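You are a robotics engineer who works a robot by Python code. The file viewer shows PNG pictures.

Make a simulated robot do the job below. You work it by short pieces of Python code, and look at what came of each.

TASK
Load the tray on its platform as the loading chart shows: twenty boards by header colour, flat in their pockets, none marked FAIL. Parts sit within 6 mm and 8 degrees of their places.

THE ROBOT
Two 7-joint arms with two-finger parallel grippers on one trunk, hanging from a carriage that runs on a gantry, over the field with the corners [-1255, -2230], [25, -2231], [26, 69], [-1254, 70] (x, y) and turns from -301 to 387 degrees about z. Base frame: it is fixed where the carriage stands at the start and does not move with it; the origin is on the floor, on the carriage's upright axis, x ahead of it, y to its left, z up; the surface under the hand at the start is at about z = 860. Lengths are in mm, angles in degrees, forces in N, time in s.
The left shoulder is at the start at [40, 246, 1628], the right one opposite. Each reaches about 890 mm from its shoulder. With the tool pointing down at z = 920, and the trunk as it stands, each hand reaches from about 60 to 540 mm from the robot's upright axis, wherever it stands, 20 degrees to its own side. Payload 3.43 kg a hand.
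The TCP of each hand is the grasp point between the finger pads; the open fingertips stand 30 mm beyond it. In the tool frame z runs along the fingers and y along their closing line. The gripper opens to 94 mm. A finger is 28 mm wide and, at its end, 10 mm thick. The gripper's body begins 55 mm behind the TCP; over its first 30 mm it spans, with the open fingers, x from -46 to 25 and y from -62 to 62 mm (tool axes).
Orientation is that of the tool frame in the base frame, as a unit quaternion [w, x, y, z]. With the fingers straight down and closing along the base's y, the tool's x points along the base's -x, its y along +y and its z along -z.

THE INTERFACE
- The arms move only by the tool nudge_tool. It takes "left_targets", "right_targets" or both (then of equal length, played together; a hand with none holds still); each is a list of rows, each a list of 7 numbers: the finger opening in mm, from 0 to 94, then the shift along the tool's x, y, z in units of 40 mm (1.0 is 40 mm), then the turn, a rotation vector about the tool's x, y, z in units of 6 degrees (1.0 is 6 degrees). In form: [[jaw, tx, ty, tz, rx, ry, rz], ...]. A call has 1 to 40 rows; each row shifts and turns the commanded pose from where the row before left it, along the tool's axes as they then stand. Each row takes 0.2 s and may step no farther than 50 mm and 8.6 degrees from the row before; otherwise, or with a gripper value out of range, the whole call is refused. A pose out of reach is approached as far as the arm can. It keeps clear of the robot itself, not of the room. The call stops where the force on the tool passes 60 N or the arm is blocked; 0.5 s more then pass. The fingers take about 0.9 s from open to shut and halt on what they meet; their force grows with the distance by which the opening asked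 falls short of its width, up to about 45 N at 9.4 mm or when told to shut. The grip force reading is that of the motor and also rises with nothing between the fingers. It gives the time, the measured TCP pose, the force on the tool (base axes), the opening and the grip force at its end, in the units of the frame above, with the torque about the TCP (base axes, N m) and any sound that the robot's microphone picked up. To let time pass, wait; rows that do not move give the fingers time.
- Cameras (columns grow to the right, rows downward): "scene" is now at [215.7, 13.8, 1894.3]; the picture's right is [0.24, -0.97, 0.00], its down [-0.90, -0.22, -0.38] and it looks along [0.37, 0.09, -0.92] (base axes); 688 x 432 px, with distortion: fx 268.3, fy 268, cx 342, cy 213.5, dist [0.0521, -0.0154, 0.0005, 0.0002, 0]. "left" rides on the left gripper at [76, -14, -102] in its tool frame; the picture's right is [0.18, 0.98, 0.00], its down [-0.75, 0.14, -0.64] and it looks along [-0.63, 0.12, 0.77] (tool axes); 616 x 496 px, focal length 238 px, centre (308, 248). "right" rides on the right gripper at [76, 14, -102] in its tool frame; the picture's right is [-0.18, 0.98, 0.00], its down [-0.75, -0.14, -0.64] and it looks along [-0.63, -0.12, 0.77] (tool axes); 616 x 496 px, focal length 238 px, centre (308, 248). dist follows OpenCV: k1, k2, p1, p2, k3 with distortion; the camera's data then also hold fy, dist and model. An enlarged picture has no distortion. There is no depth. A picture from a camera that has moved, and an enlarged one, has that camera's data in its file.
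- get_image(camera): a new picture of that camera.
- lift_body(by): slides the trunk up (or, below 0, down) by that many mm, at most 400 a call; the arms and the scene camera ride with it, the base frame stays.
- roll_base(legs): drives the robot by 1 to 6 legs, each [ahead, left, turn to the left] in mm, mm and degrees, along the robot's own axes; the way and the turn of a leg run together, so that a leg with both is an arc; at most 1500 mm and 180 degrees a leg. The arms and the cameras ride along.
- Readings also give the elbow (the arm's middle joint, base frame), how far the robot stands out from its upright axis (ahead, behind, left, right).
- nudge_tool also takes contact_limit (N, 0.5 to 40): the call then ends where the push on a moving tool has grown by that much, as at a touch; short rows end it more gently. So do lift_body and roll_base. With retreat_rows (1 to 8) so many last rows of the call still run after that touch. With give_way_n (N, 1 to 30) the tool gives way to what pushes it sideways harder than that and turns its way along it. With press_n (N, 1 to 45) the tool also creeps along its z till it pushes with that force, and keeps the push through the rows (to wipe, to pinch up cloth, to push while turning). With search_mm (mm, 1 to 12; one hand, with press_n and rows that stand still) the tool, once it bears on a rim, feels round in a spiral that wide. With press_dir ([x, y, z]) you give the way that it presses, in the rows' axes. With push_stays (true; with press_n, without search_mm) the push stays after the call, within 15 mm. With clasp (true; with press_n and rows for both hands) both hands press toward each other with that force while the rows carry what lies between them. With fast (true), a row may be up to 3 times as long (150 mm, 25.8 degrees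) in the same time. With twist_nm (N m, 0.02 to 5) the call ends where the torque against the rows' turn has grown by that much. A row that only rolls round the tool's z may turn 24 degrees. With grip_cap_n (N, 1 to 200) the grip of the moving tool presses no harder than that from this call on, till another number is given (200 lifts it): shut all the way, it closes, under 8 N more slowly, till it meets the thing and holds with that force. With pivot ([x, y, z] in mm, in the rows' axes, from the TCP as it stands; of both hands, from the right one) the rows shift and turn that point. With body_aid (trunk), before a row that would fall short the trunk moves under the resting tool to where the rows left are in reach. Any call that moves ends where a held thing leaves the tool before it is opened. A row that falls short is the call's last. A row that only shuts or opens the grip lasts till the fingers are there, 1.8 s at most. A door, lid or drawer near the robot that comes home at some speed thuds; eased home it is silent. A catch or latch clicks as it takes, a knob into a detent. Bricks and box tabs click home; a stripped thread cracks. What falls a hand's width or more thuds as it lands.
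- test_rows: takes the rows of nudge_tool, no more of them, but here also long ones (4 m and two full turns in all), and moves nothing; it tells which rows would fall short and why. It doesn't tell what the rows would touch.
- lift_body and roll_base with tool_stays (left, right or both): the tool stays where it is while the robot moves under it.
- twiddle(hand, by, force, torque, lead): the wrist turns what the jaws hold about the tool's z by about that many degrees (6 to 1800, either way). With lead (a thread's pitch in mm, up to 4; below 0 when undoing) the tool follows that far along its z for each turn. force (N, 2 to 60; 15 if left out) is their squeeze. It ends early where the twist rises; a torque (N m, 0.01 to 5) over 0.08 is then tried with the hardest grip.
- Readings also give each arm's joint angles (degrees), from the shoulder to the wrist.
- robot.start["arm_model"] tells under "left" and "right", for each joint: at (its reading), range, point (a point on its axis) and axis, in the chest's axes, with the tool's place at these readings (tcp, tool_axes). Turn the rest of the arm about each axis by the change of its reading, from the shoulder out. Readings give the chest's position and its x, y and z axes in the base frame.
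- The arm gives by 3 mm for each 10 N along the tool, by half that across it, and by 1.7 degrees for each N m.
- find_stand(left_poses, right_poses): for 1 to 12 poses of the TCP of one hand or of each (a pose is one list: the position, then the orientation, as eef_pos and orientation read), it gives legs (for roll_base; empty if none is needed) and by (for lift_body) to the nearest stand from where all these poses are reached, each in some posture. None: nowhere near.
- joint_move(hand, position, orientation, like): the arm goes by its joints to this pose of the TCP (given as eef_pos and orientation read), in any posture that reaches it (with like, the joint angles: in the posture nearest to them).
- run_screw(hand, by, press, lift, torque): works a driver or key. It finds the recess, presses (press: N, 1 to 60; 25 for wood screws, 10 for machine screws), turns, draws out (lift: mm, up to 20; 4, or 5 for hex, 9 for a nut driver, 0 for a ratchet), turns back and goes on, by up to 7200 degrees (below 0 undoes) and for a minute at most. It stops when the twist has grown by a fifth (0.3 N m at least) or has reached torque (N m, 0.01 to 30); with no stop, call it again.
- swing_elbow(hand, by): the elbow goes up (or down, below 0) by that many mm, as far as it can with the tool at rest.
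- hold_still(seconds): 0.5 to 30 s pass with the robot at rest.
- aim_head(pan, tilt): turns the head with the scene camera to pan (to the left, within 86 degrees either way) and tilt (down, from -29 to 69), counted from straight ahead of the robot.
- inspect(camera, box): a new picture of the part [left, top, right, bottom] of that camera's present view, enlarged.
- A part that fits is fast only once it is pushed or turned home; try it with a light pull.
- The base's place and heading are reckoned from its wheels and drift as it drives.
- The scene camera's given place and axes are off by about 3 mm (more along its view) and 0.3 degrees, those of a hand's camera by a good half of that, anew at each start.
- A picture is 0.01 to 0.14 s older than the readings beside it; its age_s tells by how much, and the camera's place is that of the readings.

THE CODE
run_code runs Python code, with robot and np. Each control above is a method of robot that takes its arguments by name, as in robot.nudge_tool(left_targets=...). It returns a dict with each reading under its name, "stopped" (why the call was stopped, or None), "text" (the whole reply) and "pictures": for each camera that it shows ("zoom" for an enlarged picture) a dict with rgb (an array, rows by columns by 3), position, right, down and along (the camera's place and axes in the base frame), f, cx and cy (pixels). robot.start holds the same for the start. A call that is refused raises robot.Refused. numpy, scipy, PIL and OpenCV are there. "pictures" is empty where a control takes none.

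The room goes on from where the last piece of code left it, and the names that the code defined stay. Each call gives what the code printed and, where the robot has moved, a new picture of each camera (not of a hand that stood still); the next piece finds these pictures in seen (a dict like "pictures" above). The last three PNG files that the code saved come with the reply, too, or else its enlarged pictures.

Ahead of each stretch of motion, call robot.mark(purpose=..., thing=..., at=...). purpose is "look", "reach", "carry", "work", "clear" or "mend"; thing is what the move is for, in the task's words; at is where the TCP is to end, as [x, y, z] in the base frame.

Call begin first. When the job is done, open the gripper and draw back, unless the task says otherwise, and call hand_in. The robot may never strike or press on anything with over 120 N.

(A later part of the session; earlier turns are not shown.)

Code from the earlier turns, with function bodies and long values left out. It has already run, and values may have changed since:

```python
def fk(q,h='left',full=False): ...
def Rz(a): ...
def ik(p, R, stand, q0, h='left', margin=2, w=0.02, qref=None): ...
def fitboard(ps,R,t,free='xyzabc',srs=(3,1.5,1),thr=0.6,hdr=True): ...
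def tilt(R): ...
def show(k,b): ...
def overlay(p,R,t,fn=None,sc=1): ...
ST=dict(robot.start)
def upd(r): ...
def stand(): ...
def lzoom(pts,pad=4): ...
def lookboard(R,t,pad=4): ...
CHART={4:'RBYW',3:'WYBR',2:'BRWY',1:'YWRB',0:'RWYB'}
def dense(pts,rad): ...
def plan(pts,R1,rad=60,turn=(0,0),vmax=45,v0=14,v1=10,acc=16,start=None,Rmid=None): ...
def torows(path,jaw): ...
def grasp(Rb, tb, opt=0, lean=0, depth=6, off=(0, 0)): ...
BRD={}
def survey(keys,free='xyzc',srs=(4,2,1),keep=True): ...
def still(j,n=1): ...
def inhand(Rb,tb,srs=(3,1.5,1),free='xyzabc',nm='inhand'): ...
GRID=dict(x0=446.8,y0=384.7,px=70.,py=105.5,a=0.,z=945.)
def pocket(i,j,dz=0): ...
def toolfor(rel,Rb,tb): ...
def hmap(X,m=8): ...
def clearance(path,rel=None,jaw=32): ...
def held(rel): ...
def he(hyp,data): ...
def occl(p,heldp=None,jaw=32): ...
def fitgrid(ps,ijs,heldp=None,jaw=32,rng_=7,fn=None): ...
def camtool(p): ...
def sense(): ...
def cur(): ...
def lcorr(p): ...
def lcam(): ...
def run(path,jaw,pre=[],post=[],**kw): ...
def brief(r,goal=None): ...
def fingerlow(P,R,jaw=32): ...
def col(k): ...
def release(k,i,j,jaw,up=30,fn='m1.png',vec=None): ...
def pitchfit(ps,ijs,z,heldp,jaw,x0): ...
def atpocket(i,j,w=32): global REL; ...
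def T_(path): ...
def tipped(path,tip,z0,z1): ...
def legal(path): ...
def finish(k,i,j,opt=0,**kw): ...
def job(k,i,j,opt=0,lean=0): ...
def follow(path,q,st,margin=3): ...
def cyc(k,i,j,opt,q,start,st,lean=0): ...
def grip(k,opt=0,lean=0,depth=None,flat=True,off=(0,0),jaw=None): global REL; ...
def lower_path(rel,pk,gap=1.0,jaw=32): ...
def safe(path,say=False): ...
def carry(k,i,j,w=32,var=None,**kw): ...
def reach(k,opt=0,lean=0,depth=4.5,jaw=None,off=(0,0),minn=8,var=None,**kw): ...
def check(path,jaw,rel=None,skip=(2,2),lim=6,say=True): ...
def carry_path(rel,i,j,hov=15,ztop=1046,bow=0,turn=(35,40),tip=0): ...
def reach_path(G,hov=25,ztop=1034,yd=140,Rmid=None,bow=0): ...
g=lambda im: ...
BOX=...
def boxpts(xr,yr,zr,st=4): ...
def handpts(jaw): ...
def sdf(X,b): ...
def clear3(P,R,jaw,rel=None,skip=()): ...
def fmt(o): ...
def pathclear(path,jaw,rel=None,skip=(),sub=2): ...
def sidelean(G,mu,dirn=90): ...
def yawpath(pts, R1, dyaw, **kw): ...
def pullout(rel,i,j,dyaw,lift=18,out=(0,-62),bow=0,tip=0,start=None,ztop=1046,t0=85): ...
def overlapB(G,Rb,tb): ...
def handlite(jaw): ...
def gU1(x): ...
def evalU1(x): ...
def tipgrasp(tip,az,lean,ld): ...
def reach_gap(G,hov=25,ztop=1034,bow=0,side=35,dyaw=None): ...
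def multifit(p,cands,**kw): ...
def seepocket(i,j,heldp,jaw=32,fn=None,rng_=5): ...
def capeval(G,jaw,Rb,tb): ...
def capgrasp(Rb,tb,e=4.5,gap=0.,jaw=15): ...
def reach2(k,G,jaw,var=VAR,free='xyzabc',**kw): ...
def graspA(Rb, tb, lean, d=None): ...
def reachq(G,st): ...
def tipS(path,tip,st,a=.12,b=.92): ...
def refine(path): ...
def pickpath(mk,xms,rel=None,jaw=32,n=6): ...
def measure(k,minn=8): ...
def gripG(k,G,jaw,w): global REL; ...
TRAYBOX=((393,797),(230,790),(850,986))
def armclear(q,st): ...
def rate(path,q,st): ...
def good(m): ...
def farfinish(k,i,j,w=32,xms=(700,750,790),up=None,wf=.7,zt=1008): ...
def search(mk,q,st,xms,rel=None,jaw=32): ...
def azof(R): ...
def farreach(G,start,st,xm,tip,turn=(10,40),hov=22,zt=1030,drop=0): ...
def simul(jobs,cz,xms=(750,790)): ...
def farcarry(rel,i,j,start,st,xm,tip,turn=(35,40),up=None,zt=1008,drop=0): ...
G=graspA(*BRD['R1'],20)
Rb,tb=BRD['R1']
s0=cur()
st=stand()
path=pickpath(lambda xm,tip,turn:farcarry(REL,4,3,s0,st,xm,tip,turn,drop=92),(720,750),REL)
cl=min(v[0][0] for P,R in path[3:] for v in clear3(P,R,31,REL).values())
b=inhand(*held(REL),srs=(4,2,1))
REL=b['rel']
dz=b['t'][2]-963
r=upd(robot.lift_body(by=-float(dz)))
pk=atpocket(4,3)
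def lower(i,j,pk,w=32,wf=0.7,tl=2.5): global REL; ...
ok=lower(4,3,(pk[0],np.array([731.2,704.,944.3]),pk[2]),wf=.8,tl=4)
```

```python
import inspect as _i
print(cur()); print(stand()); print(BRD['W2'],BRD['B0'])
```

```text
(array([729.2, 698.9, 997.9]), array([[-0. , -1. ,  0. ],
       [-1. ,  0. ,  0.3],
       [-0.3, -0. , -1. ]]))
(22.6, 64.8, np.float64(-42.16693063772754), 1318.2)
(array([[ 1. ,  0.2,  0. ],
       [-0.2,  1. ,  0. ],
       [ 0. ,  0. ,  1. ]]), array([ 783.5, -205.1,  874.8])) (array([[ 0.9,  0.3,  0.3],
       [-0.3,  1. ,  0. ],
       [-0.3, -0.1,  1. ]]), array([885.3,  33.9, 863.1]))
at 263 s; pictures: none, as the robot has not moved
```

```python
from PIL import Image
p=robot.get_image(camera='scene')['pictures']['scene']
Image.fromarray(p['rgb']).resize((1376,864)).save('s0.png')
p=robot.get_image(camera='left')['pictures']['left']
Image.fromarray(p['rgb']).resize((1232,992)).save('s1.png')
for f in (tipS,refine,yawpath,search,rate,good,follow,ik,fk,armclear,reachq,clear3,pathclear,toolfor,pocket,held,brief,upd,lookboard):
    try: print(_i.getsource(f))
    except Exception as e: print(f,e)
print({k:v for k,v in ST.items() if k not in('pictures','text')})
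```

```text
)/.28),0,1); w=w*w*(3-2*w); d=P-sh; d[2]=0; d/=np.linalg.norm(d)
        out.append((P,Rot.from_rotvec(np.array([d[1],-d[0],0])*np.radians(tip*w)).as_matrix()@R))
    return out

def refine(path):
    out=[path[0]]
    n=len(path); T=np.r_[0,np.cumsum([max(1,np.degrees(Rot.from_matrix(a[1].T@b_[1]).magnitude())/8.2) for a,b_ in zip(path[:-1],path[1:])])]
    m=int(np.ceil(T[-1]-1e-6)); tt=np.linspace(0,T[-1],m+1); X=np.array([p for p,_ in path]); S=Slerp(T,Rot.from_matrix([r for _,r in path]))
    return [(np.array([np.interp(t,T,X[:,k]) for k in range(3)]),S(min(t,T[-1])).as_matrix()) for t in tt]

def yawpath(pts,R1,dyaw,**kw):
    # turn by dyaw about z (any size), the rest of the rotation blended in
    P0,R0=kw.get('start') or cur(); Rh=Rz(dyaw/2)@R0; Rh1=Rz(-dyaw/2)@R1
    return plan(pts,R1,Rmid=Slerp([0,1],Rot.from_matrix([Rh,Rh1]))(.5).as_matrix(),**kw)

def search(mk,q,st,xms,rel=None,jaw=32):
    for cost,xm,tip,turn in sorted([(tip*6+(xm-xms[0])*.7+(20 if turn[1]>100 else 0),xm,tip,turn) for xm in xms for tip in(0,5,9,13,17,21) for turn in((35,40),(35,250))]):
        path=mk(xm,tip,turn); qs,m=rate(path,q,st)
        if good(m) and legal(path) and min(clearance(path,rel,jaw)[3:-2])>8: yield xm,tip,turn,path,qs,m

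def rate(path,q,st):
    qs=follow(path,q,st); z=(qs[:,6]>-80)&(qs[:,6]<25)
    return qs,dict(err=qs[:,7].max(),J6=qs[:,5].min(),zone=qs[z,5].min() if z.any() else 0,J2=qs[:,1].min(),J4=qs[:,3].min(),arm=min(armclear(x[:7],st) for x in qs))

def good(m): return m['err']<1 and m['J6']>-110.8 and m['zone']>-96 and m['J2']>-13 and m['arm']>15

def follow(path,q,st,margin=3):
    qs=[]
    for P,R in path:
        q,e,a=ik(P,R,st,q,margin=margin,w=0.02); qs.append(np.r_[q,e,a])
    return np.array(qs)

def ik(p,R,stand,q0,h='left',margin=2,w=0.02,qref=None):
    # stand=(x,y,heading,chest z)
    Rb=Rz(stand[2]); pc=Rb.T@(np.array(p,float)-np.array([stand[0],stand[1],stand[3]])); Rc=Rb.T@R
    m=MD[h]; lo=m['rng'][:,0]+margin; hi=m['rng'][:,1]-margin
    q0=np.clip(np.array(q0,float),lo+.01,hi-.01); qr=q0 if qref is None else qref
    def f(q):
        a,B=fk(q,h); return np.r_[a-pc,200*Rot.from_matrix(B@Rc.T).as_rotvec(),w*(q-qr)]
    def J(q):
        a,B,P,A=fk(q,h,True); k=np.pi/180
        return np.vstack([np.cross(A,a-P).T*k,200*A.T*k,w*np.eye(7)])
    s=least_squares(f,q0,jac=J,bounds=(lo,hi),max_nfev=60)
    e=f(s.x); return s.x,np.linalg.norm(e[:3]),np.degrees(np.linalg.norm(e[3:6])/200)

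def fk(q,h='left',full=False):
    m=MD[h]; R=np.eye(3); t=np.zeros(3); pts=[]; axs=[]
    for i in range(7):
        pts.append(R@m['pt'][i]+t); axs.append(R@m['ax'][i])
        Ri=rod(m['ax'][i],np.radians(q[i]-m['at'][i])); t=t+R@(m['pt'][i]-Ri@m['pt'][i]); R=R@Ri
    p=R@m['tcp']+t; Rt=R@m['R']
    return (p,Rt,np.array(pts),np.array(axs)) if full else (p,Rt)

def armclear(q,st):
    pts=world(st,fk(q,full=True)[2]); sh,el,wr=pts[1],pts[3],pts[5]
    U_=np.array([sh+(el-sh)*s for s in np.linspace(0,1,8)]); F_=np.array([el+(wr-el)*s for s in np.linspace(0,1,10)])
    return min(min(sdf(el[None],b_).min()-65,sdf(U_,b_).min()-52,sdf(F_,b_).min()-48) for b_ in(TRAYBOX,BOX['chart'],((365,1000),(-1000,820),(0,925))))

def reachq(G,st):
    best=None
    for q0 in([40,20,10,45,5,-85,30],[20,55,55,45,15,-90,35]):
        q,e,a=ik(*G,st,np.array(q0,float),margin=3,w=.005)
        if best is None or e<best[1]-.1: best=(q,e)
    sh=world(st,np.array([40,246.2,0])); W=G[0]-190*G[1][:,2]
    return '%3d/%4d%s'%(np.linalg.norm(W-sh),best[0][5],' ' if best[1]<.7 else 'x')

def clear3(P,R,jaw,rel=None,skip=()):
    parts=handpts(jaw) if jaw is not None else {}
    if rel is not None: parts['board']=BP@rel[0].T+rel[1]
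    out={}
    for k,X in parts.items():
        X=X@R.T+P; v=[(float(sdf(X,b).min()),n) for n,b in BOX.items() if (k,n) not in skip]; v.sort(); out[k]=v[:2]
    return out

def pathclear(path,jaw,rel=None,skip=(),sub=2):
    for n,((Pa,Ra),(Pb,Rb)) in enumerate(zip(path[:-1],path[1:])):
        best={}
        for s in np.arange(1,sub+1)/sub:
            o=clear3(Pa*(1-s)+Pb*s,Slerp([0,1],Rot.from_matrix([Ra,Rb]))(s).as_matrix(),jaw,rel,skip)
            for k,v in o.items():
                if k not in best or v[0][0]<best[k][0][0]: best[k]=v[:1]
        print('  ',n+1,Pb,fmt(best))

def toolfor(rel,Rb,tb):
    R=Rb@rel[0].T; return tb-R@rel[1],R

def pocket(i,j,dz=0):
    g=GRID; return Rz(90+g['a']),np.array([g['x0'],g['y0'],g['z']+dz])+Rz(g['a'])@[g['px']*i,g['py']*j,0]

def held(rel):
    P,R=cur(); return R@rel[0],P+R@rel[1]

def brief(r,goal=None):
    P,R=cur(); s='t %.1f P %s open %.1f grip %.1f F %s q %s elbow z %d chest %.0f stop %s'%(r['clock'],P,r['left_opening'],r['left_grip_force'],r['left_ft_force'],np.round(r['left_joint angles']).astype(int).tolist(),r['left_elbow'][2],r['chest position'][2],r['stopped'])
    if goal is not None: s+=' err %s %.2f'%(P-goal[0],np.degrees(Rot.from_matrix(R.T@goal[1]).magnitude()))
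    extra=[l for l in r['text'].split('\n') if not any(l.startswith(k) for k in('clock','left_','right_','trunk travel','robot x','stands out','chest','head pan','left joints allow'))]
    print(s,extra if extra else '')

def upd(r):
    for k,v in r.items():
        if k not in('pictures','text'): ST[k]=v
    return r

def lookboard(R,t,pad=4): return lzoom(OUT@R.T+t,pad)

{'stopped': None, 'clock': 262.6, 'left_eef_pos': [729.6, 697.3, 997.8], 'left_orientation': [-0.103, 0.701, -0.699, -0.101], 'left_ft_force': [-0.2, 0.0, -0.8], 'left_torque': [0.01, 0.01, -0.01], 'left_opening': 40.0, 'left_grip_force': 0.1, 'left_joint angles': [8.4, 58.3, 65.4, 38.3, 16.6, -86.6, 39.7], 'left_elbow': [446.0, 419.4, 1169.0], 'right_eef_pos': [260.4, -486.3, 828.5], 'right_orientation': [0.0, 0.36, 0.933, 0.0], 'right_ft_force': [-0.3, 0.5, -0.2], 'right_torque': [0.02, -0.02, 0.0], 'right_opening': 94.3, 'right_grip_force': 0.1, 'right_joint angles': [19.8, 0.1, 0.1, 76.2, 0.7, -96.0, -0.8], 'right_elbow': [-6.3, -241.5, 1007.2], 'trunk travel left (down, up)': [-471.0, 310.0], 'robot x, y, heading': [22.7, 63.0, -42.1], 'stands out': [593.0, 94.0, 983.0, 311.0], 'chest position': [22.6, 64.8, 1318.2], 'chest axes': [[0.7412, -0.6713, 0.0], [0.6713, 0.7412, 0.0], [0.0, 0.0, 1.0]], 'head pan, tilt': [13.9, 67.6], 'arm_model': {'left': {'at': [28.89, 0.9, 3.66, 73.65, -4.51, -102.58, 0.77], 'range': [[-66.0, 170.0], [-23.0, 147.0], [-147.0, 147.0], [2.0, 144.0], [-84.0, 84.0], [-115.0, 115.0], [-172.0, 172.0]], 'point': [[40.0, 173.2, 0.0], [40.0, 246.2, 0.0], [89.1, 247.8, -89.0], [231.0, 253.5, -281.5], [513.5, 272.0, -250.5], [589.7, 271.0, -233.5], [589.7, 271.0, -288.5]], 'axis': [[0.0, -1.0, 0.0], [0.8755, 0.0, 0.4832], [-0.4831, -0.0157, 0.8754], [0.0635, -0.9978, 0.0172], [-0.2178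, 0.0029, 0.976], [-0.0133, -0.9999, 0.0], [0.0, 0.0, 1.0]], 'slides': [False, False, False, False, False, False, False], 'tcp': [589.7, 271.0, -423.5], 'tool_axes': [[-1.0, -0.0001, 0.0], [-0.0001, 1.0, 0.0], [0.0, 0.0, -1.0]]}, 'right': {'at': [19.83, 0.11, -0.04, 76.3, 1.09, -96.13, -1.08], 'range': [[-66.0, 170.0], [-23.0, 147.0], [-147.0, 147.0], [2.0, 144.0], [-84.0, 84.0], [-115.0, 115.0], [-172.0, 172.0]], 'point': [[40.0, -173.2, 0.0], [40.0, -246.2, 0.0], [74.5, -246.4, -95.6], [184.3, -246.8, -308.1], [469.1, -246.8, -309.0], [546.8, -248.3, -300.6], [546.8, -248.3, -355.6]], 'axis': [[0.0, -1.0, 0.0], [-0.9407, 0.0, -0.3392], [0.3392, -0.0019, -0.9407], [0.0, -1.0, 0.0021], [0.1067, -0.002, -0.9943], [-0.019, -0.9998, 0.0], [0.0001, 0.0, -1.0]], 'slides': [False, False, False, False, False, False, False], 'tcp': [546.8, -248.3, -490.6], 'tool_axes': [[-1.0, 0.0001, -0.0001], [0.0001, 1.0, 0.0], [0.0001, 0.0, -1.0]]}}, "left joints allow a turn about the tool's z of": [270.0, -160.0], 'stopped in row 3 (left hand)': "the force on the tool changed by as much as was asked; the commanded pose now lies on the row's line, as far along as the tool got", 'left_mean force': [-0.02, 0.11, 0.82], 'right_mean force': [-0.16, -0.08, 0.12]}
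at 263 s; pictures: s0.png, s1.png
```

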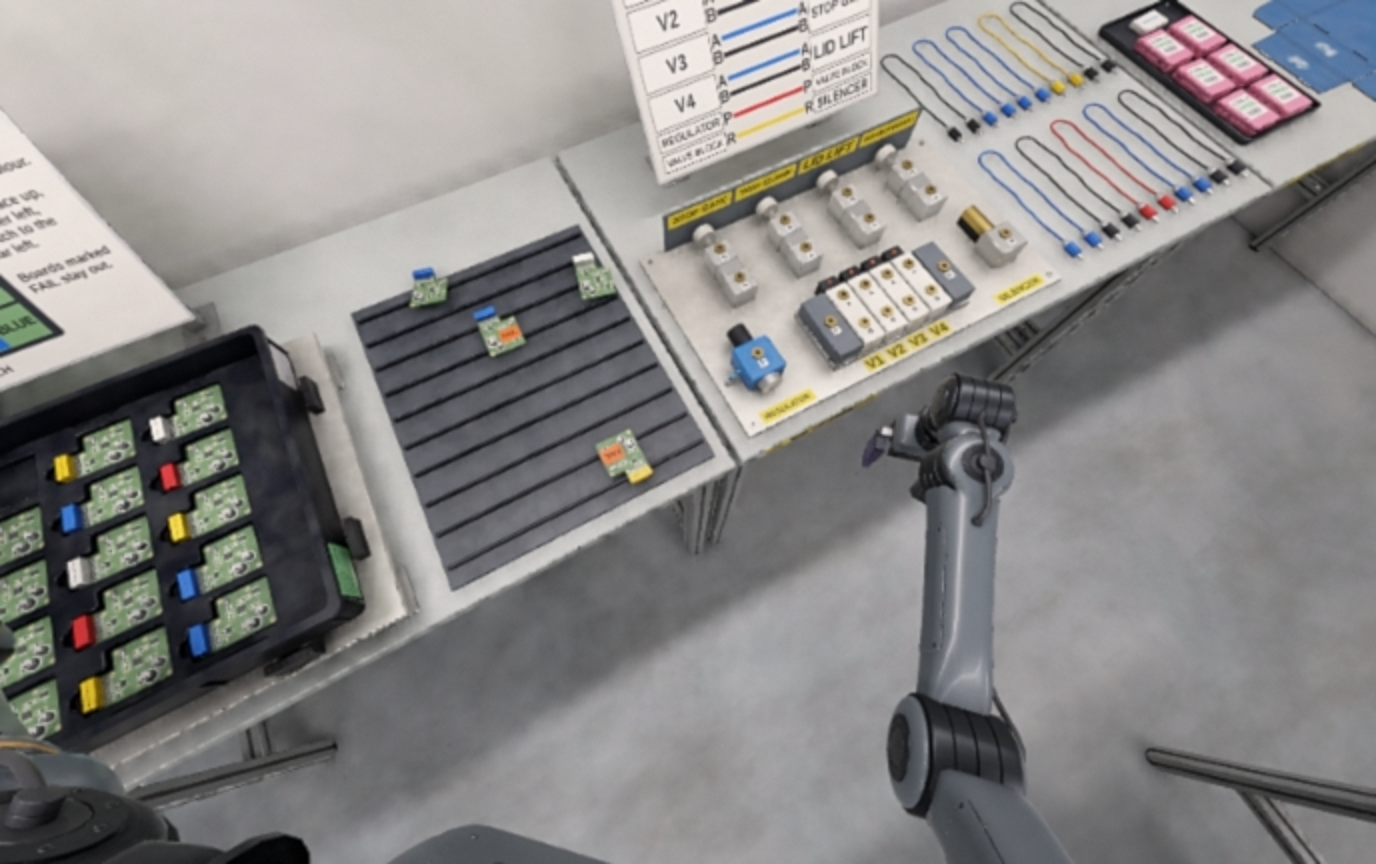

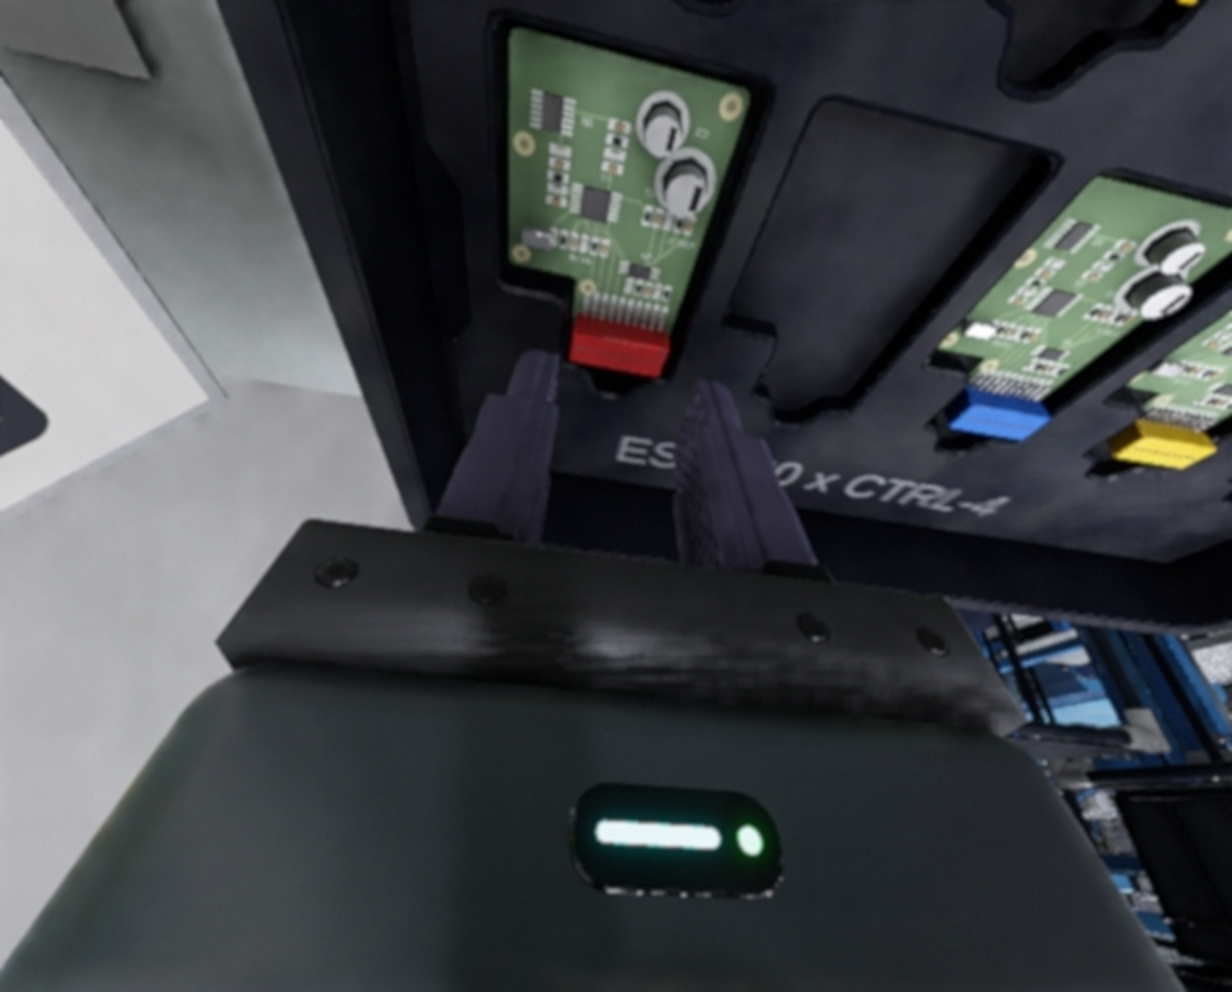

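```python
p=robot.get_image(camera='scene')['pictures']['scene']
def ray(p,u,v):
    import cv2
    K=np.array([[p['f'],0,p['cx']],[0,p.get('fy',p['f']),p['cy']],[0,0,1]])
    n=cv2.undistortPoints(np.array([[[u,v]]],float),K,np.array(p.get('dist',[0,0,0,0,0]),float))[0,0]
    return np.array(p['position']),np.array(p['along'])+n[0]*np.array(p['right'])+n[1]*np.array(p['down'])
for uv in((575,377),(688,402),(622,397)):
    o,d=ray(p,*uv); print(uv,[np.round(o+d*(z-o[2])/d[2]).tolist() for z in(0,400,800)])
print(BOX, TRAYBOX)
st1=(22.6,64.8,-42.17,1396); 
P,R=cur(); s1=(P+[0,0,78],R); q0=np.array(ST['left_joint angles'])
for hd in(-58,-60,-63,-66):
  for cz in(1380,1396):
    st2=(22.6,64.8,hd,cz)
    out=[]
    for k,ij,leans in(('W2',(3,3),(14,17,20)),('B0',(4,2),(22,26,30))):
        for ln in leans:
            G=graspA(*BRD[k],ln,7.5); rel=(G[1].T@BRD[k][0],G[1].T@(BRD[k][1]-G[0]))
            T=toolfor(rel,*pocket(*ij,-5)); out.append('%s %d: %s %s'%(k,ln,reachq(G,st2),reachq(T,st2)))
    print(hd,cz,' | '.join(out))
```

```text
(575, 377) [[-551.0, -980.0, 0.0], [-364.0, -750.0, 400.0], [-176.0, -520.0, 800.0]]
(688, 402) [[-878.0, -1376.0, 0.0], [-608.0, -1046.0, 400.0], [-338.0, -716.0, 800.0]]
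(622, 397) [[-714.0, -1114.0, 0.0], [-486.0, -850.0, 400.0], [-257.0, -586.0, 800.0]]
{'table': ((360, 1000), (-240, 830), (800, 859.5)), 'mat': ((390, 863), (-227, 160), (850, 865)), 'plat': ((378, 822), (200, 820), (899, 906.5)), 'clip1': ((466, 526), (216, 231), (906, 925)), 'clip2': ((685, 751), (216, 231), (906, 925)), 'wallR': ((393, 797), (230, 243), (906, 986)), 'wallF': ((393, 407), (230, 790), (906, 986)), 'wallB': ((784, 797), (230, 790), (906, 986)), 'wallL': ((393, 797), (777, 790), (906, 986)), 'insert': ((400, 790), (240, 780), (906, 944)), 'foot': ((742, 815), (196, 270), (850, 863)), 'leg': ((752, 803), (213, 260), (850, 900)), 'chart': ((875, 1000), (300, 760), (850, 1400)), 'rib0': ((416.5, 423.5), (-221, 153.5), (850, 873.4)), 'rib1': ((463.4, 470.4), (-221, 153.5), (850, 873.4)), 'rib2': ((510.3, 517.3), (-221, 153.5), (850, 873.4)), 'rib3': ((557.2, 564.2), (-221, 153.5), (850, 873.4)), 'rib4': ((604.1, 611.1), (-221, 153.5), (850, 873.4)), 'rib5': ((651.0, 658.0), (-221, 153.5), (850, 873.4)), 'rib6': ((697.9, 704.9), (-221, 153.5), (850, 873.4)), 'rib7': ((744.8, 751.8), (-221, 153.5), (850, 873.4)), 'rib8': ((791.7, 798.7), (-221, 153.5), (850, 873.4)), 'rib9': ((838.5999999999999, 845.5999999999999), (-221, 153.5), (850, 873.4)), 'foot0': ((388, 460), (200, 270), (850, 863.5)), 'leg0': ((400, 446), (213, 260), (850, 900))} ((393, 797), (230, 790), (850, 986))
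-58 1380 W2 14: 665/ -74  678/ -79  | W2 17: 656/ -73  671/ -78  | W2 20: 648/ -72  664/ -78  | B0 22: 694/ -71  640/ -82  | B0 26: 681/ -71  634/ -81  | B0 30: 668/ -70  629/ -80 
-58 1396 W2 14: 672/ -71  684/ -76  | W2 17: 663/ -70  676/ -76  | W2 20: 656/ -69  670/ -75  | B0 22: 701/ -65  646/ -81  | B0 26: 688/ -67  640/ -79  | B0 30: 676/ -67  635/ -78 
-60 1380 W2 14: 658/ -76  682/ -78  | W2 17: 650/ -74  675/ -77  | W2 20: 642/ -73  668/ -77  | B0 22: 690/ -72  642/ -82  | B0 26: 677/ -72  636/ -79  | B0 30: 664/ -71  631/ -78 
-60 1396 W2 14: 665/ -73  688/ -75  | W2 17: 657/ -71  680/ -75  | W2 20: 649/ -70  673/ -74  | B0 22: 697/ -67  648/ -80  | B0 26: 684/ -69  642/ -78  | B0 30: 672/ -68  637/ -77 
-63 1380 W2 14: 648/ -77  689/ -75  | W2 17: 640/ -76  681/ -76  | W2 20: 632/ -74  674/ -75  | B0 22: 685/ -75  646/ -81  | B0 26: 672/ -74  640/ -79  | B0 30: 659/ -72  634/ -78 
-63 1396 W2 14: 656/ -75  694/ -72  | W2 17: 647/ -73  687/ -73  | W2 20: 640/ -71  680/ -72  | B0 22: 692/ -70  652/ -79  | B0 26: 679/ -70  646/ -78  | B0 30: 666/ -69  641/ -74 
-66 1380 W2 14: 639/ -79  696/ -72  | W2 17: 631/ -77  689/ -73  | W2 20: 623/ -75  681/ -73  | B0 22: 680/ -76  651/ -81  | B0 26: 667/ -75  644/ -79  | B0 30: 654/ -75  639/ -77 
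-66 1396 W2 14: 647/ -76  702/ -66  | W2 17: 638/ -74  694/ -70  | W2 20: 631/ -72  687/ -70  | B0 22: 687/ -72  657/ -77  | B0 26: 674/ -72  650/ -77  | B0 30: 662/ -70  645/ -74
at 263 s; pictures: none, as the robot has not moved
```

```python
np.set_printoptions(precision=1,suppress=True)
CZ=1392; H2=-60
st1=(22.6,64.8,-42.17,CZ); st2=(22.6,64.8,H2,CZ)
P,R=cur(); s1=(P+[0,0,CZ-1318.2],R); q0=np.array(ST['left_joint angles'])
def rotb(pose,da,c=np.array([22.6,64.8,0])): return (c+Rz(da)@(pose[0]-c),Rz(da)@pose[1])
GW=graspA(*BRD['W2'],17,7.3); print('GW',GW[0],azof(GW[1]),'now az',azof(R))
Ehov=GW[0]-GW[1][:,2]*25
print('hover before turn',rotb((Ehov,GW[1]),-42.17-H2)[0])
# leg 1: rows to a point from which the carriage's turn takes the hand toward W2
for Pm in([735,300,1045],[760,150,1020],[790,80,1000]):
    Rm=Rz(-42.17-H2)@GW[1]
    dy=-((azof(R)-azof(Rm))%360)
    for tip in(0,5):
        pa=refine(tipS(yawpath([[725,560,1066],[730,330,1048],Pm] if Pm[1]<290 else [[725,560,1066],Pm],Rm,dy,rad=60,turn=(10,20),start=s1,v0=14,vmax=44),tip,st1,a=0))
        qs,m=rate(pa,q0,st1); print(Pm,tip,len(pa),{a:round(v) for a,v in m.items()},good(m),legal(pa),min(clearance(pa,None,42)),qs[-1,:7].round())
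        s2=rotb(pa[-1],H2+42.17); 
        pb=plan([Ehov-GW[1][:,2]*45,Ehov],GW[1],start=s2,vmax=44); qs2,m2=rate(pb,qs[-1,:7],st2)
        print('     after turn',s2[0],len(pb),{a:round(v) for a,v in m2.items()},good(m2),qs2[-1,:7].round())
```

```text
GW [ 780.5 -204.3  911. ] -14.008247355062188 now az 89.97135133525468
hover before turn [819.2  40.2 934.9]
[735, 300, 1045] 0 16 {'err': 0, 'J6': -102, 'zone': -102, 'J2': 13, 'J4': 39, 'arm': 37} False True 62 [  14.   13.   53.  100.   -7. -102.   -2.]
     after turn [ 772.8   70.6 1045. ] 11 {'err': 0, 'J6': -102, 'zone': -102, 'J2': 13, 'J4': 59, 'arm': 82} False [ 30.  16.  13.  59.   3. -78.  24.]
[735, 300, 1045] 5 16 {'err': 0, 'J6': -102, 'zone': -102, 'J2': 12, 'J4': 39, 'arm': 37} False True 62 [  14.   12.   53.  100.   -7. -102.   -2.]
     after turn [ 772.8   70.6 1045. ] 11 {'err': 0, 'J6': -102, 'zone': -102, 'J2': 12, 'J4': 59, 'arm': 82} False [ 30.  16.  13.  59.   3. -78.  24.]
[760, 150, 1020] 0 17 {'err': 0, 'J6': -103, 'zone': -103, 'J2': 14, 'J4': 39, 'arm': 38} False True 8 [ 16.  14.  29.  93.   1. -97.  14.]
     after turn [ 750.7  -79.9 1020. ] 7 {'err': 0, 'J6': -97, 'zone': -97, 'J2': 14, 'J4': 59, 'arm': 97} False [ 30.  16.  13.  59.   4. -78.  23.]
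[760, 150, 1020] 5 17 {'err': 0, 'J6': -99, 'zone': -99, 'J2': 14, 'J4': 39, 'arm': 37} False True 8 [ 16.  14.  29.  93.   1. -97.  14.]
     after turn [ 750.7  -79.9 1020. ] 7 {'err': 0, 'J6': -97, 'zone': -97, 'J2': 14, 'J4': 59, 'arm': 97} False [ 30.  16.  13.  59.   4. -78.  23.]
[790, 80, 1000] 0 18 {'err': 0, 'J6': -105, 'zone': -103, 'J2': 16, 'J4': 39, 'arm': 40} False True 3 [ 23.  16.  19.  80.   3. -91.  20.]
     after turn [ 757.8 -155.7 1000. ] 5 {'err': 0, 'J6': -91, 'zone': -91, 'J2': 16, 'J4': 59, 'arm': 116} True [ 30.  16.  13.  59.   4. -78.  23.]
[790, 80, 1000] 5 18 {'err': 0, 'J6': -100, 'zone': -99, 'J2': 16, 'J4': 39, 'arm': 38} False True 2 [ 23.  16.  19.  80.   3. -91.  20.]
     after turn [ 757.8 -155.7 1000. ] 5 {'err': 0, 'J6': -91, 'zone': -91, 'J2': 16, 'J4': 59, 'arm': 116} True [ 30.  16.  13.  59.   4. -78.  23.]
at 263 s; pictures: none, as the robot has not moved
```

```python
def leg1(xm,tip,turn,start,st,Pm,Rm):
    P,R=start; f=lambda y: xm+(P[0]-xm)*((y-280)/(P[1]-280))**1.3
    dy=-((azof(R)-azof(Rm))%360)
    return refine(tipS(yawpath([[f(570),570,P[2]-12],[xm,280,1044],Pm],Rm,dy,rad=80,turn=turn,start=start,v0=16,vmax=44),tip,st,a=0))
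Rm=Rz(-42.17-H2)@GW[1]
for Pm in([800,70,1005],[805,55,990]):
  for n,(xm,tip,turn,pa,qs,m) in enumerate(search(lambda xm,tip,turn:leg1(xm,tip,turn,s1,st1,Pm,Rm),q0,st1,(740,760,780),None,42)):
    print(Pm,xm,tip,turn,len(pa),{a:round(v) for a,v in m.items()},clearance(pa,None,42)); 
    s2=rotb(pa[-1],H2+42.17)
    pb=plan([Ehov-GW[1][:,2]*35,Ehov],GW[1],start=s2,vmax=44); qs2,m2=rate(pb,qs[-1,:7],st2)
    print('     after turn',s2[0],len(pb),{a:round(v) for a,v in m2.items()},good(m2),qs2[-1,:7].round())
    if n==1: break
pathclear(pa,42)
# the carries
def relof(G,k): return (G[1].T@BRD[k][0],G[1].T@(BRD[k][1]-G[0]))
qg=ik(*GW,st2,qs2[-1,:7])[0]
for n,(xm,tip,turn,pc,qs3,m) in enumerate(search(lambda xm,tip,turn:farcarry(relof(GW,'W2'),3,3,GW,st2,xm,tip,turn),qg,st2,(700,750,790),relof(GW,'W2'),32)):
    print('carry W2',xm,tip,turn,len(pc),{a:round(v) for a,v in m.items()},qs3[-1,:7].round()); break
GB=graspA(*BRD['B0'],26,8); e=pc[-1]
for n,(xm,tip,turn,pd,qs4,m) in enumerate(search(lambda xm,tip,turn:farreach(GB,e,st2,xm,tip,turn,hov=25,zt=1038),qs3[-1,:7],st2,(720,750,780),None,42)):
    print('reach B0',xm,tip,turn,len(pd),{a:round(v) for a,v in m.items()},qs4[-1,:7].round()); break
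qg=ik(*GB,st2,qs4[-1,:7])[0]
for n,(xm,tip,turn,pe,qs5,m) in enumerate(search(lambda xm,tip,turn:farcarry(relof(GB,'B0'),4,2,GB,st2,xm,tip,turn),qg,st2,(700,750,790),relof(GB,'B0'),32)):
    print('carry B0',xm,tip,turn,len(pe),{a:round(v) for a,v in m.items()},qs5[-1,:7].round()); break
```

```text
[800, 70, 1005] 760 9 (35, 40) 18 {'err': 0, 'J6': -95, 'zone': -92, 'J2': 16, 'J4': 39, 'arm': 38} [87, 83, 78, 55, 41, 39, 36, 34, 31, 28, 23, 20, 9, 63, 91, 86, 84]
     after turn [ 764.3 -168.3 1005. ] 5 {'err': 0, 'J6': -91, 'zone': -91, 'J2': 16, 'J4': 59, 'arm': 124} True [ 30.  16.  13.  59.   4. -78.  23.]
[800, 70, 1005] 740 9 (35, 250) 21 {'err': 0, 'J6': -93, 'zone': -93, 'J2': 10, 'J4': 39, 'arm': 37} [87, 83, 78, 75, 73, 72, 70, 69, 68, 67, 66, 64, 61, 21, 19, 9, 63, 91, 86, 84]
     after turn [ 764.3 -168.3 1005. ] 5 {'err': 0, 'J6': -91, 'zone': -91, 'J2': 16, 'J4': 59, 'arm': 124} True [ 30.  16.  13.  59.   3. -78.  24.]
   1 [ 729.7  683.2 1070.3] finger wallB 57.1 | body chart 99.7 | cam chart 103.8
   2 [ 730.7  652.1 1067.4] finger wallB 54.3 | body chart 99.4 | cam chart 105.0
   3 [ 731.9  611.8 1063.8] finger wallB 51.2 | body chart 98.2 | cam chart 111.6
   4 [ 732.9  579.  1061.2] finger wallB 49.1 | body chart 97.6 | cam chart 123.0
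   5 [ 733.7  550.3 1059.1] finger wallB 47.4 | body chart 97.0 | cam wallB 125.9
   6 [ 734.3  523.7 1057.3] finger wallB 46.3 | body chart 96.2 | cam wallB 130.6
   7 [ 735.   498.  1055.8] finger wallB 45.7 | body chart 96.1 | cam wallB 137.8
   8 [ 735.6  472.6 1054.4] finger wallB 45.4 | body chart 96.7 | cam insert 139.2
   9 [ 736.1  446.8 1053. ] finger wallB 45.0 | body chart 98.3 | cam insert 137.5
   10 [ 736.8  420.  1051.6] finger wallB 44.5 | body chart 100.7 | cam wallR 126.1
   11 [ 737.4  390.9 1050. ] finger wallB 43.8 | body chart 104.0 | cam wallR 114.1
   12 [ 738.2  357.4 1048.2] finger wallB 42.9 | body chart 108.0 | cam wallR 101.8
   13 [ 740.7  315.8 1045.2] finger wallB 40.2 | body wallR 99.5 | cam wallR 89.0
   14 [ 746.2  273.  1040.6] finger wallR 21.0 | body wallR 92.9 | cam wallR 82.5
   15 [ 754.7  230.9 1034.6] finger wallR 17.3 | body wallR 87.0 | cam wallR 76.7
   16 [ 765.8  189.7 1027.2] finger wallR 11.1 | body wallR 80.6 | cam wallR 76.2
   17 [ 777.5  148.6 1019.6] finger wallR 31.3 | body wallR 79.9 | cam wallR 91.0
   18 [ 788.8  109.1 1012.3] finger wallB 69.7 | body wallR 93.0 | cam wallR 118.9
   19 [ 796.5   82.2 1007.3] finger rib8 100.6 | body wallR 113.9 | cam wallR 145.9
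   20 [ 800.   70. 1005.] finger rib8 98.4 | body wallR 128.5 | cam wallR 162.4
carry W2 700 0 (35, 40) 26 {'err': 0, 'J6': -109, 'zone': -88, 'J2': 16, 'J4': 43, 'arm': 30} [-25.  44. 112.  43.  17. -79.  29.]
reach B0 720 13 (35, 40) 21 {'err': 0, 'J6': -94, 'zone': -94, 'J2': 7, 'J4': 43, 'arm': 42} [ 30.  30.  48.  46.  -5. -78.  -5.]
carry B0 700 17 (35, 40) 22 {'err': 0, 'J6': -95, 'zone': -95, 'J2': 12, 'J4': 37, 'arm': 38} [-18.  37.  84.  60.  21. -85.  46.]
at 263 s; pictures: none, as the robot has not moved
```

```python
p=robot.get_image(camera='scene')['pictures']['scene']
for nm,uv,z in(('plate corner',(320,130),865),('sign foot',(334,125),868),('sign top',(332,108),930),('chart foot',(329,92),900),('cyl',(351,116),920),('W2',(291,130),886)):
    o,d=ray(p,*uv); print(nm,np.round(o+d*(z-o[2])/d[2]))
z=robot.inspect(camera='scene',box=[260,70,400,170])
Image.fromarray(z['pictures']['zoom']['rgb']).save('s0.png')
```

```text
plate corner [ 751. -287.  865.]
sign foot [ 745. -336.  868.]
sign top [ 758. -338.  930.]
chart foot [ 850. -373.  900.]
cyl [ 711. -380.  920.]
W2 [ 778. -198.  886.]
at 263 s; pictures: s0.png
```

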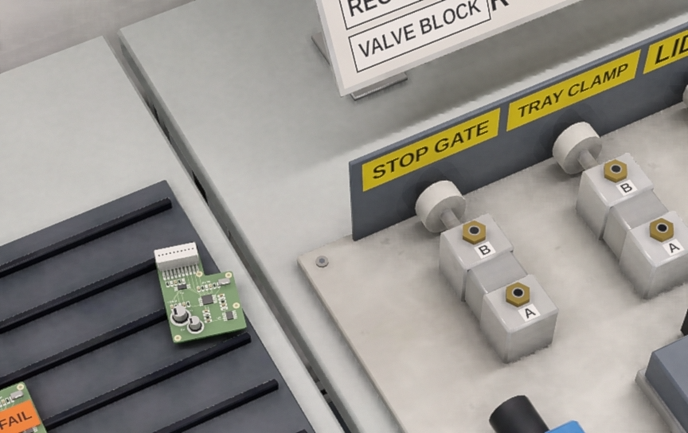

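```python
def leg1(xm,tip,turn,start,st,Pm,Rm):
    P,R=start; f=lambda y: xm+(P[0]-xm)*((y-280)/(P[1]-280))**1.3
    dy=-((azof(R)-azof(Rm))%360)
    return refine(tipS(yawpath([[f(570),570,P[2]-8],[xm,280,1056],[xm+.5*(Pm[0]-xm),175,1048],Pm],Rm,dy,rad=80,turn=turn,start=start,v0=16,vmax=44),tip,st,a=0))
Pm=[800,70,1012]
ok=next(search(lambda xm,tip,turn:leg1(xm,tip,turn,s1,st1,Pm,Rm),q0,st1,(760,775,745),None,42)); print(ok[:3],len(ok[3]),ok[5],clearance(ok[3],None,42))
assert min(clearance(ok[3],None,42))>18
P,R=cur()
robot.mark(purpose='clear',thing='red board',at=(P+[0,0,74]).tolist())
r=upd(robot.lift_body(by=74)); sense(); brief(r)
s0=cur(); st=stand()
path=pickpath(lambda xm,tip,turn:leg1(xm,tip,turn,s0,st,Pm,Rm),(760,775,745),None,42)
assert min(clearance(path,None,42))>18
robot.mark(purpose='reach',thing='white board',at=GW[0].tolist())
r=run(path,42)
```

```text
(745, 9, (35, 40)) 18 {'err': np.float64(0.002682918560746319), 'J6': np.float64(-96.72668454308312), 'zone': np.float64(-95.36571314200886), 'J2': np.float64(16.533610103698187), 'J4': np.float64(38.5824230970086), 'arm': np.float64(38.54425387714785)} [87, 85, 81, 78, 76, 56, 55, 54, 52, 51, 37, 36, 27, 81, 103, 95, 91]
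t 264.0 P [ 729.9  698.  1071.1] open 40.0 grip 0.0 F [0.1, -0.7, -1.0] q [8, 58, 65, 38, 16, -86, 40] elbow z 1243 chest 1393 stop None 
xm 745 tip 9 (35, 40) rows 17 {'err': 0, 'J6': -97, 'zone': -95, 'J2': 17, 'J4': 38, 'arm': 40} every row is in reach
t 267.8 P [ 803.7   69.5 1015.2] open 41.7 grip 0.0 F [-0.3, 0.0, -1.1] q [26, 17, 16, 77, 6, -92, 19] elbow z 1116 chest 1393 stop None err [ 3.7 -0.5  3.2] 0.25
at 268 s; pictures: scene, right, left
```

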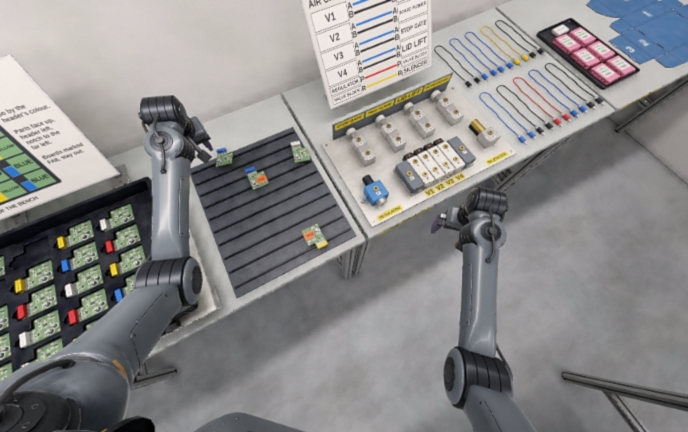

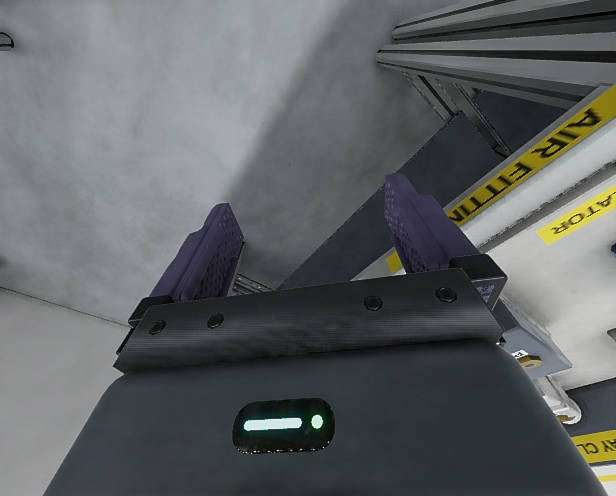

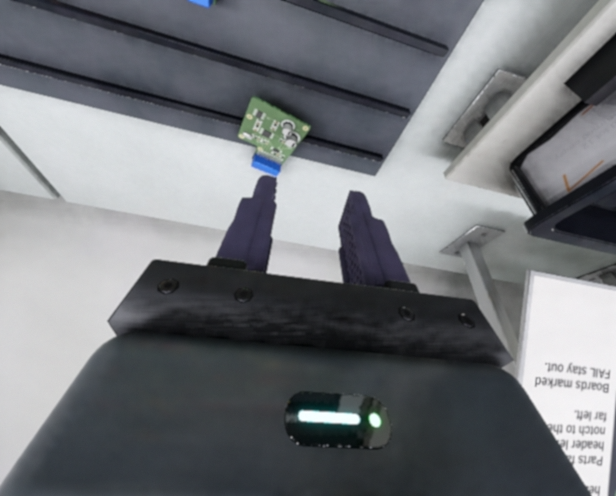

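```python
R0,t0=BRD['B0']; p=lookboard(R0,t0,8); b=fitboard([p],R0,t0,srs=(6,3,1.5,1)); show('B0',b); B0pre=b
SC0=robot.get_image(camera='scene')['pictures']['scene']
robot.mark(purpose='reach',thing='white board',at=GW[0].tolist())
r=upd(robot.roll_base(legs=[[0,0,-17.8]])); sense(); brief(r); print(stand(),r['robot x, y, heading'],r['right_eef_pos'],r['right_ft_force'])
SC1=robot.get_image(camera='scene')['pictures']['scene']
```

```text
B0 [886.4  33.3 865. ] hd -17.0 pitch -15.4 roll -4.6 n 17 rms 0.06
t 269.5 P [ 767.  -169.7 1014. ] open 41.7 grip 0.0 F [-0.1, 0.5, -0.9] q [26, 17, 16, 77, 6, -92, 19] elbow z 1116 chest 1393 stop None 
(21.8, 65.1, np.float64(-60.053291258301485), 1393.1) [22.9, 60.6, -60.2] [80.3, -533.2, 901.5] [-0.1, -0.2, 0.2]
at 270 s; pictures: scene, right, left, 974_zoom.png
```

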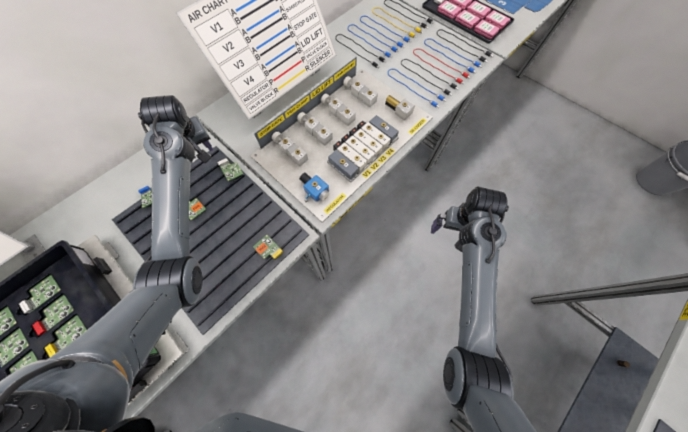

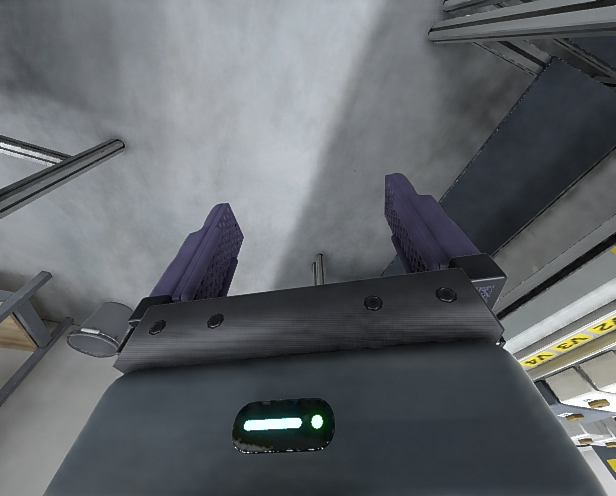

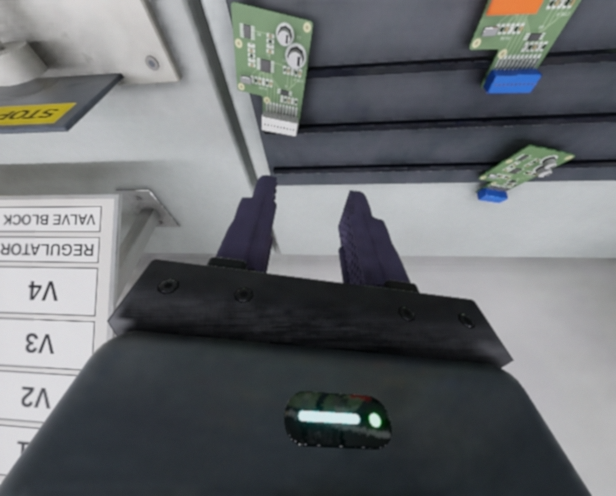

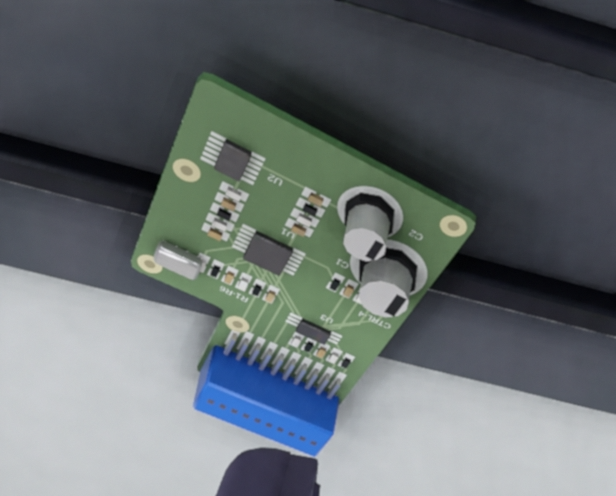

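```python
W2old=BRD['W2']
bW=measure('W2')
R0,t0=B0pre['R'],B0pre['t']; p=lookboard(R0,t0,8); b=fitboard([p],R0,t0,srs=(6,3,1.5,1)); show('B0',b)
print('W2 shift',bW['t']-W2old[1])
# drift from the scene pictures: top views of the same planes before and after
import cv2
def top(p,x0,x1,y0,y1,z,s=2):
    xs=np.arange(x0,x1,1/s); ys=np.arange(y0,y1,1/s); X,Y=np.meshgrid(xs,ys)
    W=np.stack([X,Y,np.full_like(X,z)],-1).reshape(-1,3)-np.array(p['position'])
    C=W@np.array([p['right'],p['down'],p['along']]).T
    K=np.array([[p['f'],0,p['cx']],[0,p.get('fy',p['f']),p['cy']],[0,0,1]])
    uv=cv2.projectPoints(C,np.zeros(3),np.zeros(3),K,np.array(p['dist'],float))[0].reshape(X.shape+(2,)).astype(np.float32)
    return cv2.remap(p['rgb'],uv[...,0],uv[...,1],cv2.INTER_CUBIC)
for nm,box,z in(('failY',(400,500,-160,-70),876),('W2',(700,800,-235,-150),876),('tray',(640,760,290,410),938),('panel',(400,640,-560,-320),890)):
    a=cv2.cvtColor(top(SC0,*box,z),cv2.COLOR_RGB2GRAY).astype(np.float32); c=cv2.cvtColor(top(SC1,*box,z),cv2.COLOR_RGB2GRAY).astype(np.float32)
    m=24; res=cv2.matchTemplate(c,a[m:-m,m:-m],cv2.TM_CCOEFF_NORMED); _,v,_,l=cv2.minMaxLoc(res); print(nm,(np.array(l)-m)/2,round(v,2))
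```

```text
W2 [ 783.6 -204.6  874.9] hd -14.1 pitch -0.0 roll -0.2 n 18 rms 0.04
B0 [885.   33.5 863.9] hd -17.2 pitch -15.5 roll -4.6 n 13 rms 0.15
W2 shift [0.1 0.4 0.2]
failY [ 0.  -1.5] 0.98
W2 [-0.5 -1.5] 0.98
tray [-0.5 -2. ] 0.99
panel [ 0. -1.] 0.98
at 270 s; pictures: m0.png
```

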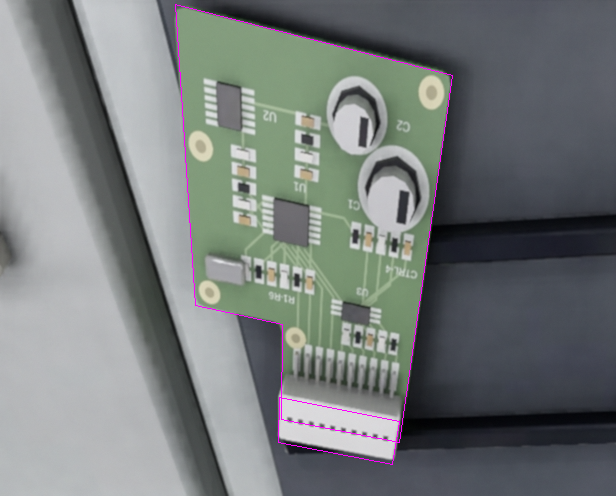

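```python
G=graspA(*BRD['W2'],17,7.3); print(G[0],fmt(clear3(*G,42)))
path=plan([G[0]-G[1][:,2]*40,G[0]],G[1],rad=30,turn=(0,30),vmax=36,v0=14,v1=6,acc=9); t=T_(path); print(len(path),t); assert t.startswith('every')
pathclear(path,42)
robot.mark(purpose='reach',thing='white board',at=G[0].tolist())
r=run(path,42,post=still(0),grip_cap_n=30)
b=inhand(*BRD['W2'],srs=(4,2,1)); REL=b['rel']; overlay(b['p'],b['R'],b['t'],'m0.png'); print(b['n'],b['rms'],REL[1],relof(G,'W2')[1])
```

```text
[ 780.7 -203.8  911.1] finger rib8 6.7,mat 12.8 | body rib7 82.8,rib6 88.2 | cam rib5 85.1,rib6 89.8
8 every row is in reach
   1 [ 767.3 -173.8 1005.6] finger rib7 99.2 | body rib7 177.4 | cam rib5 178.9
   2 [ 767.8 -180.7  991.3] finger rib7 84.9 | body rib7 163.0 | cam rib5 164.7
   3 [ 768.7 -190.3  970.9] finger rib7 64.6 | body rib7 142.6 | cam rib5 144.5
   4 [ 771.6 -198.6  947.1] finger rib7 41.7 | body rib7 118.8 | cam rib5 120.9
   5 [ 775.6 -202.2  928.8] finger rib8 25.0 | body rib7 100.5 | cam rib5 102.7
   6 [ 779.  -203.3  916.8] finger rib8 12.5 | body rib7 88.5 | cam rib5 90.7
   7 [ 780.7 -203.8  911.1] finger rib8 6.7 | body rib7 82.8 | cam rib5 85.1
t 272.4 P [ 781.7 -202.9  911.4] open 30.1 grip 23.7 F [0.8, -0.3, -0.1] q [33, 16, 14, 52, 6, -72, 21] elbow z 1138 chest 1393 stop None err [1.  0.9 0.3] 0.17 
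inhand [ 784.7 -203.7  875.3] hd -13.7 pitch -0.1 roll -0.1 n 17 rms 0.05
   in tool [ 7.5  0.1 35.5]
17 0.05036080454549986 [ 7.5  0.1 35.5] [ 7.7 -0.  35.5]
at 272 s; pictures: scene, left, m0.png
```

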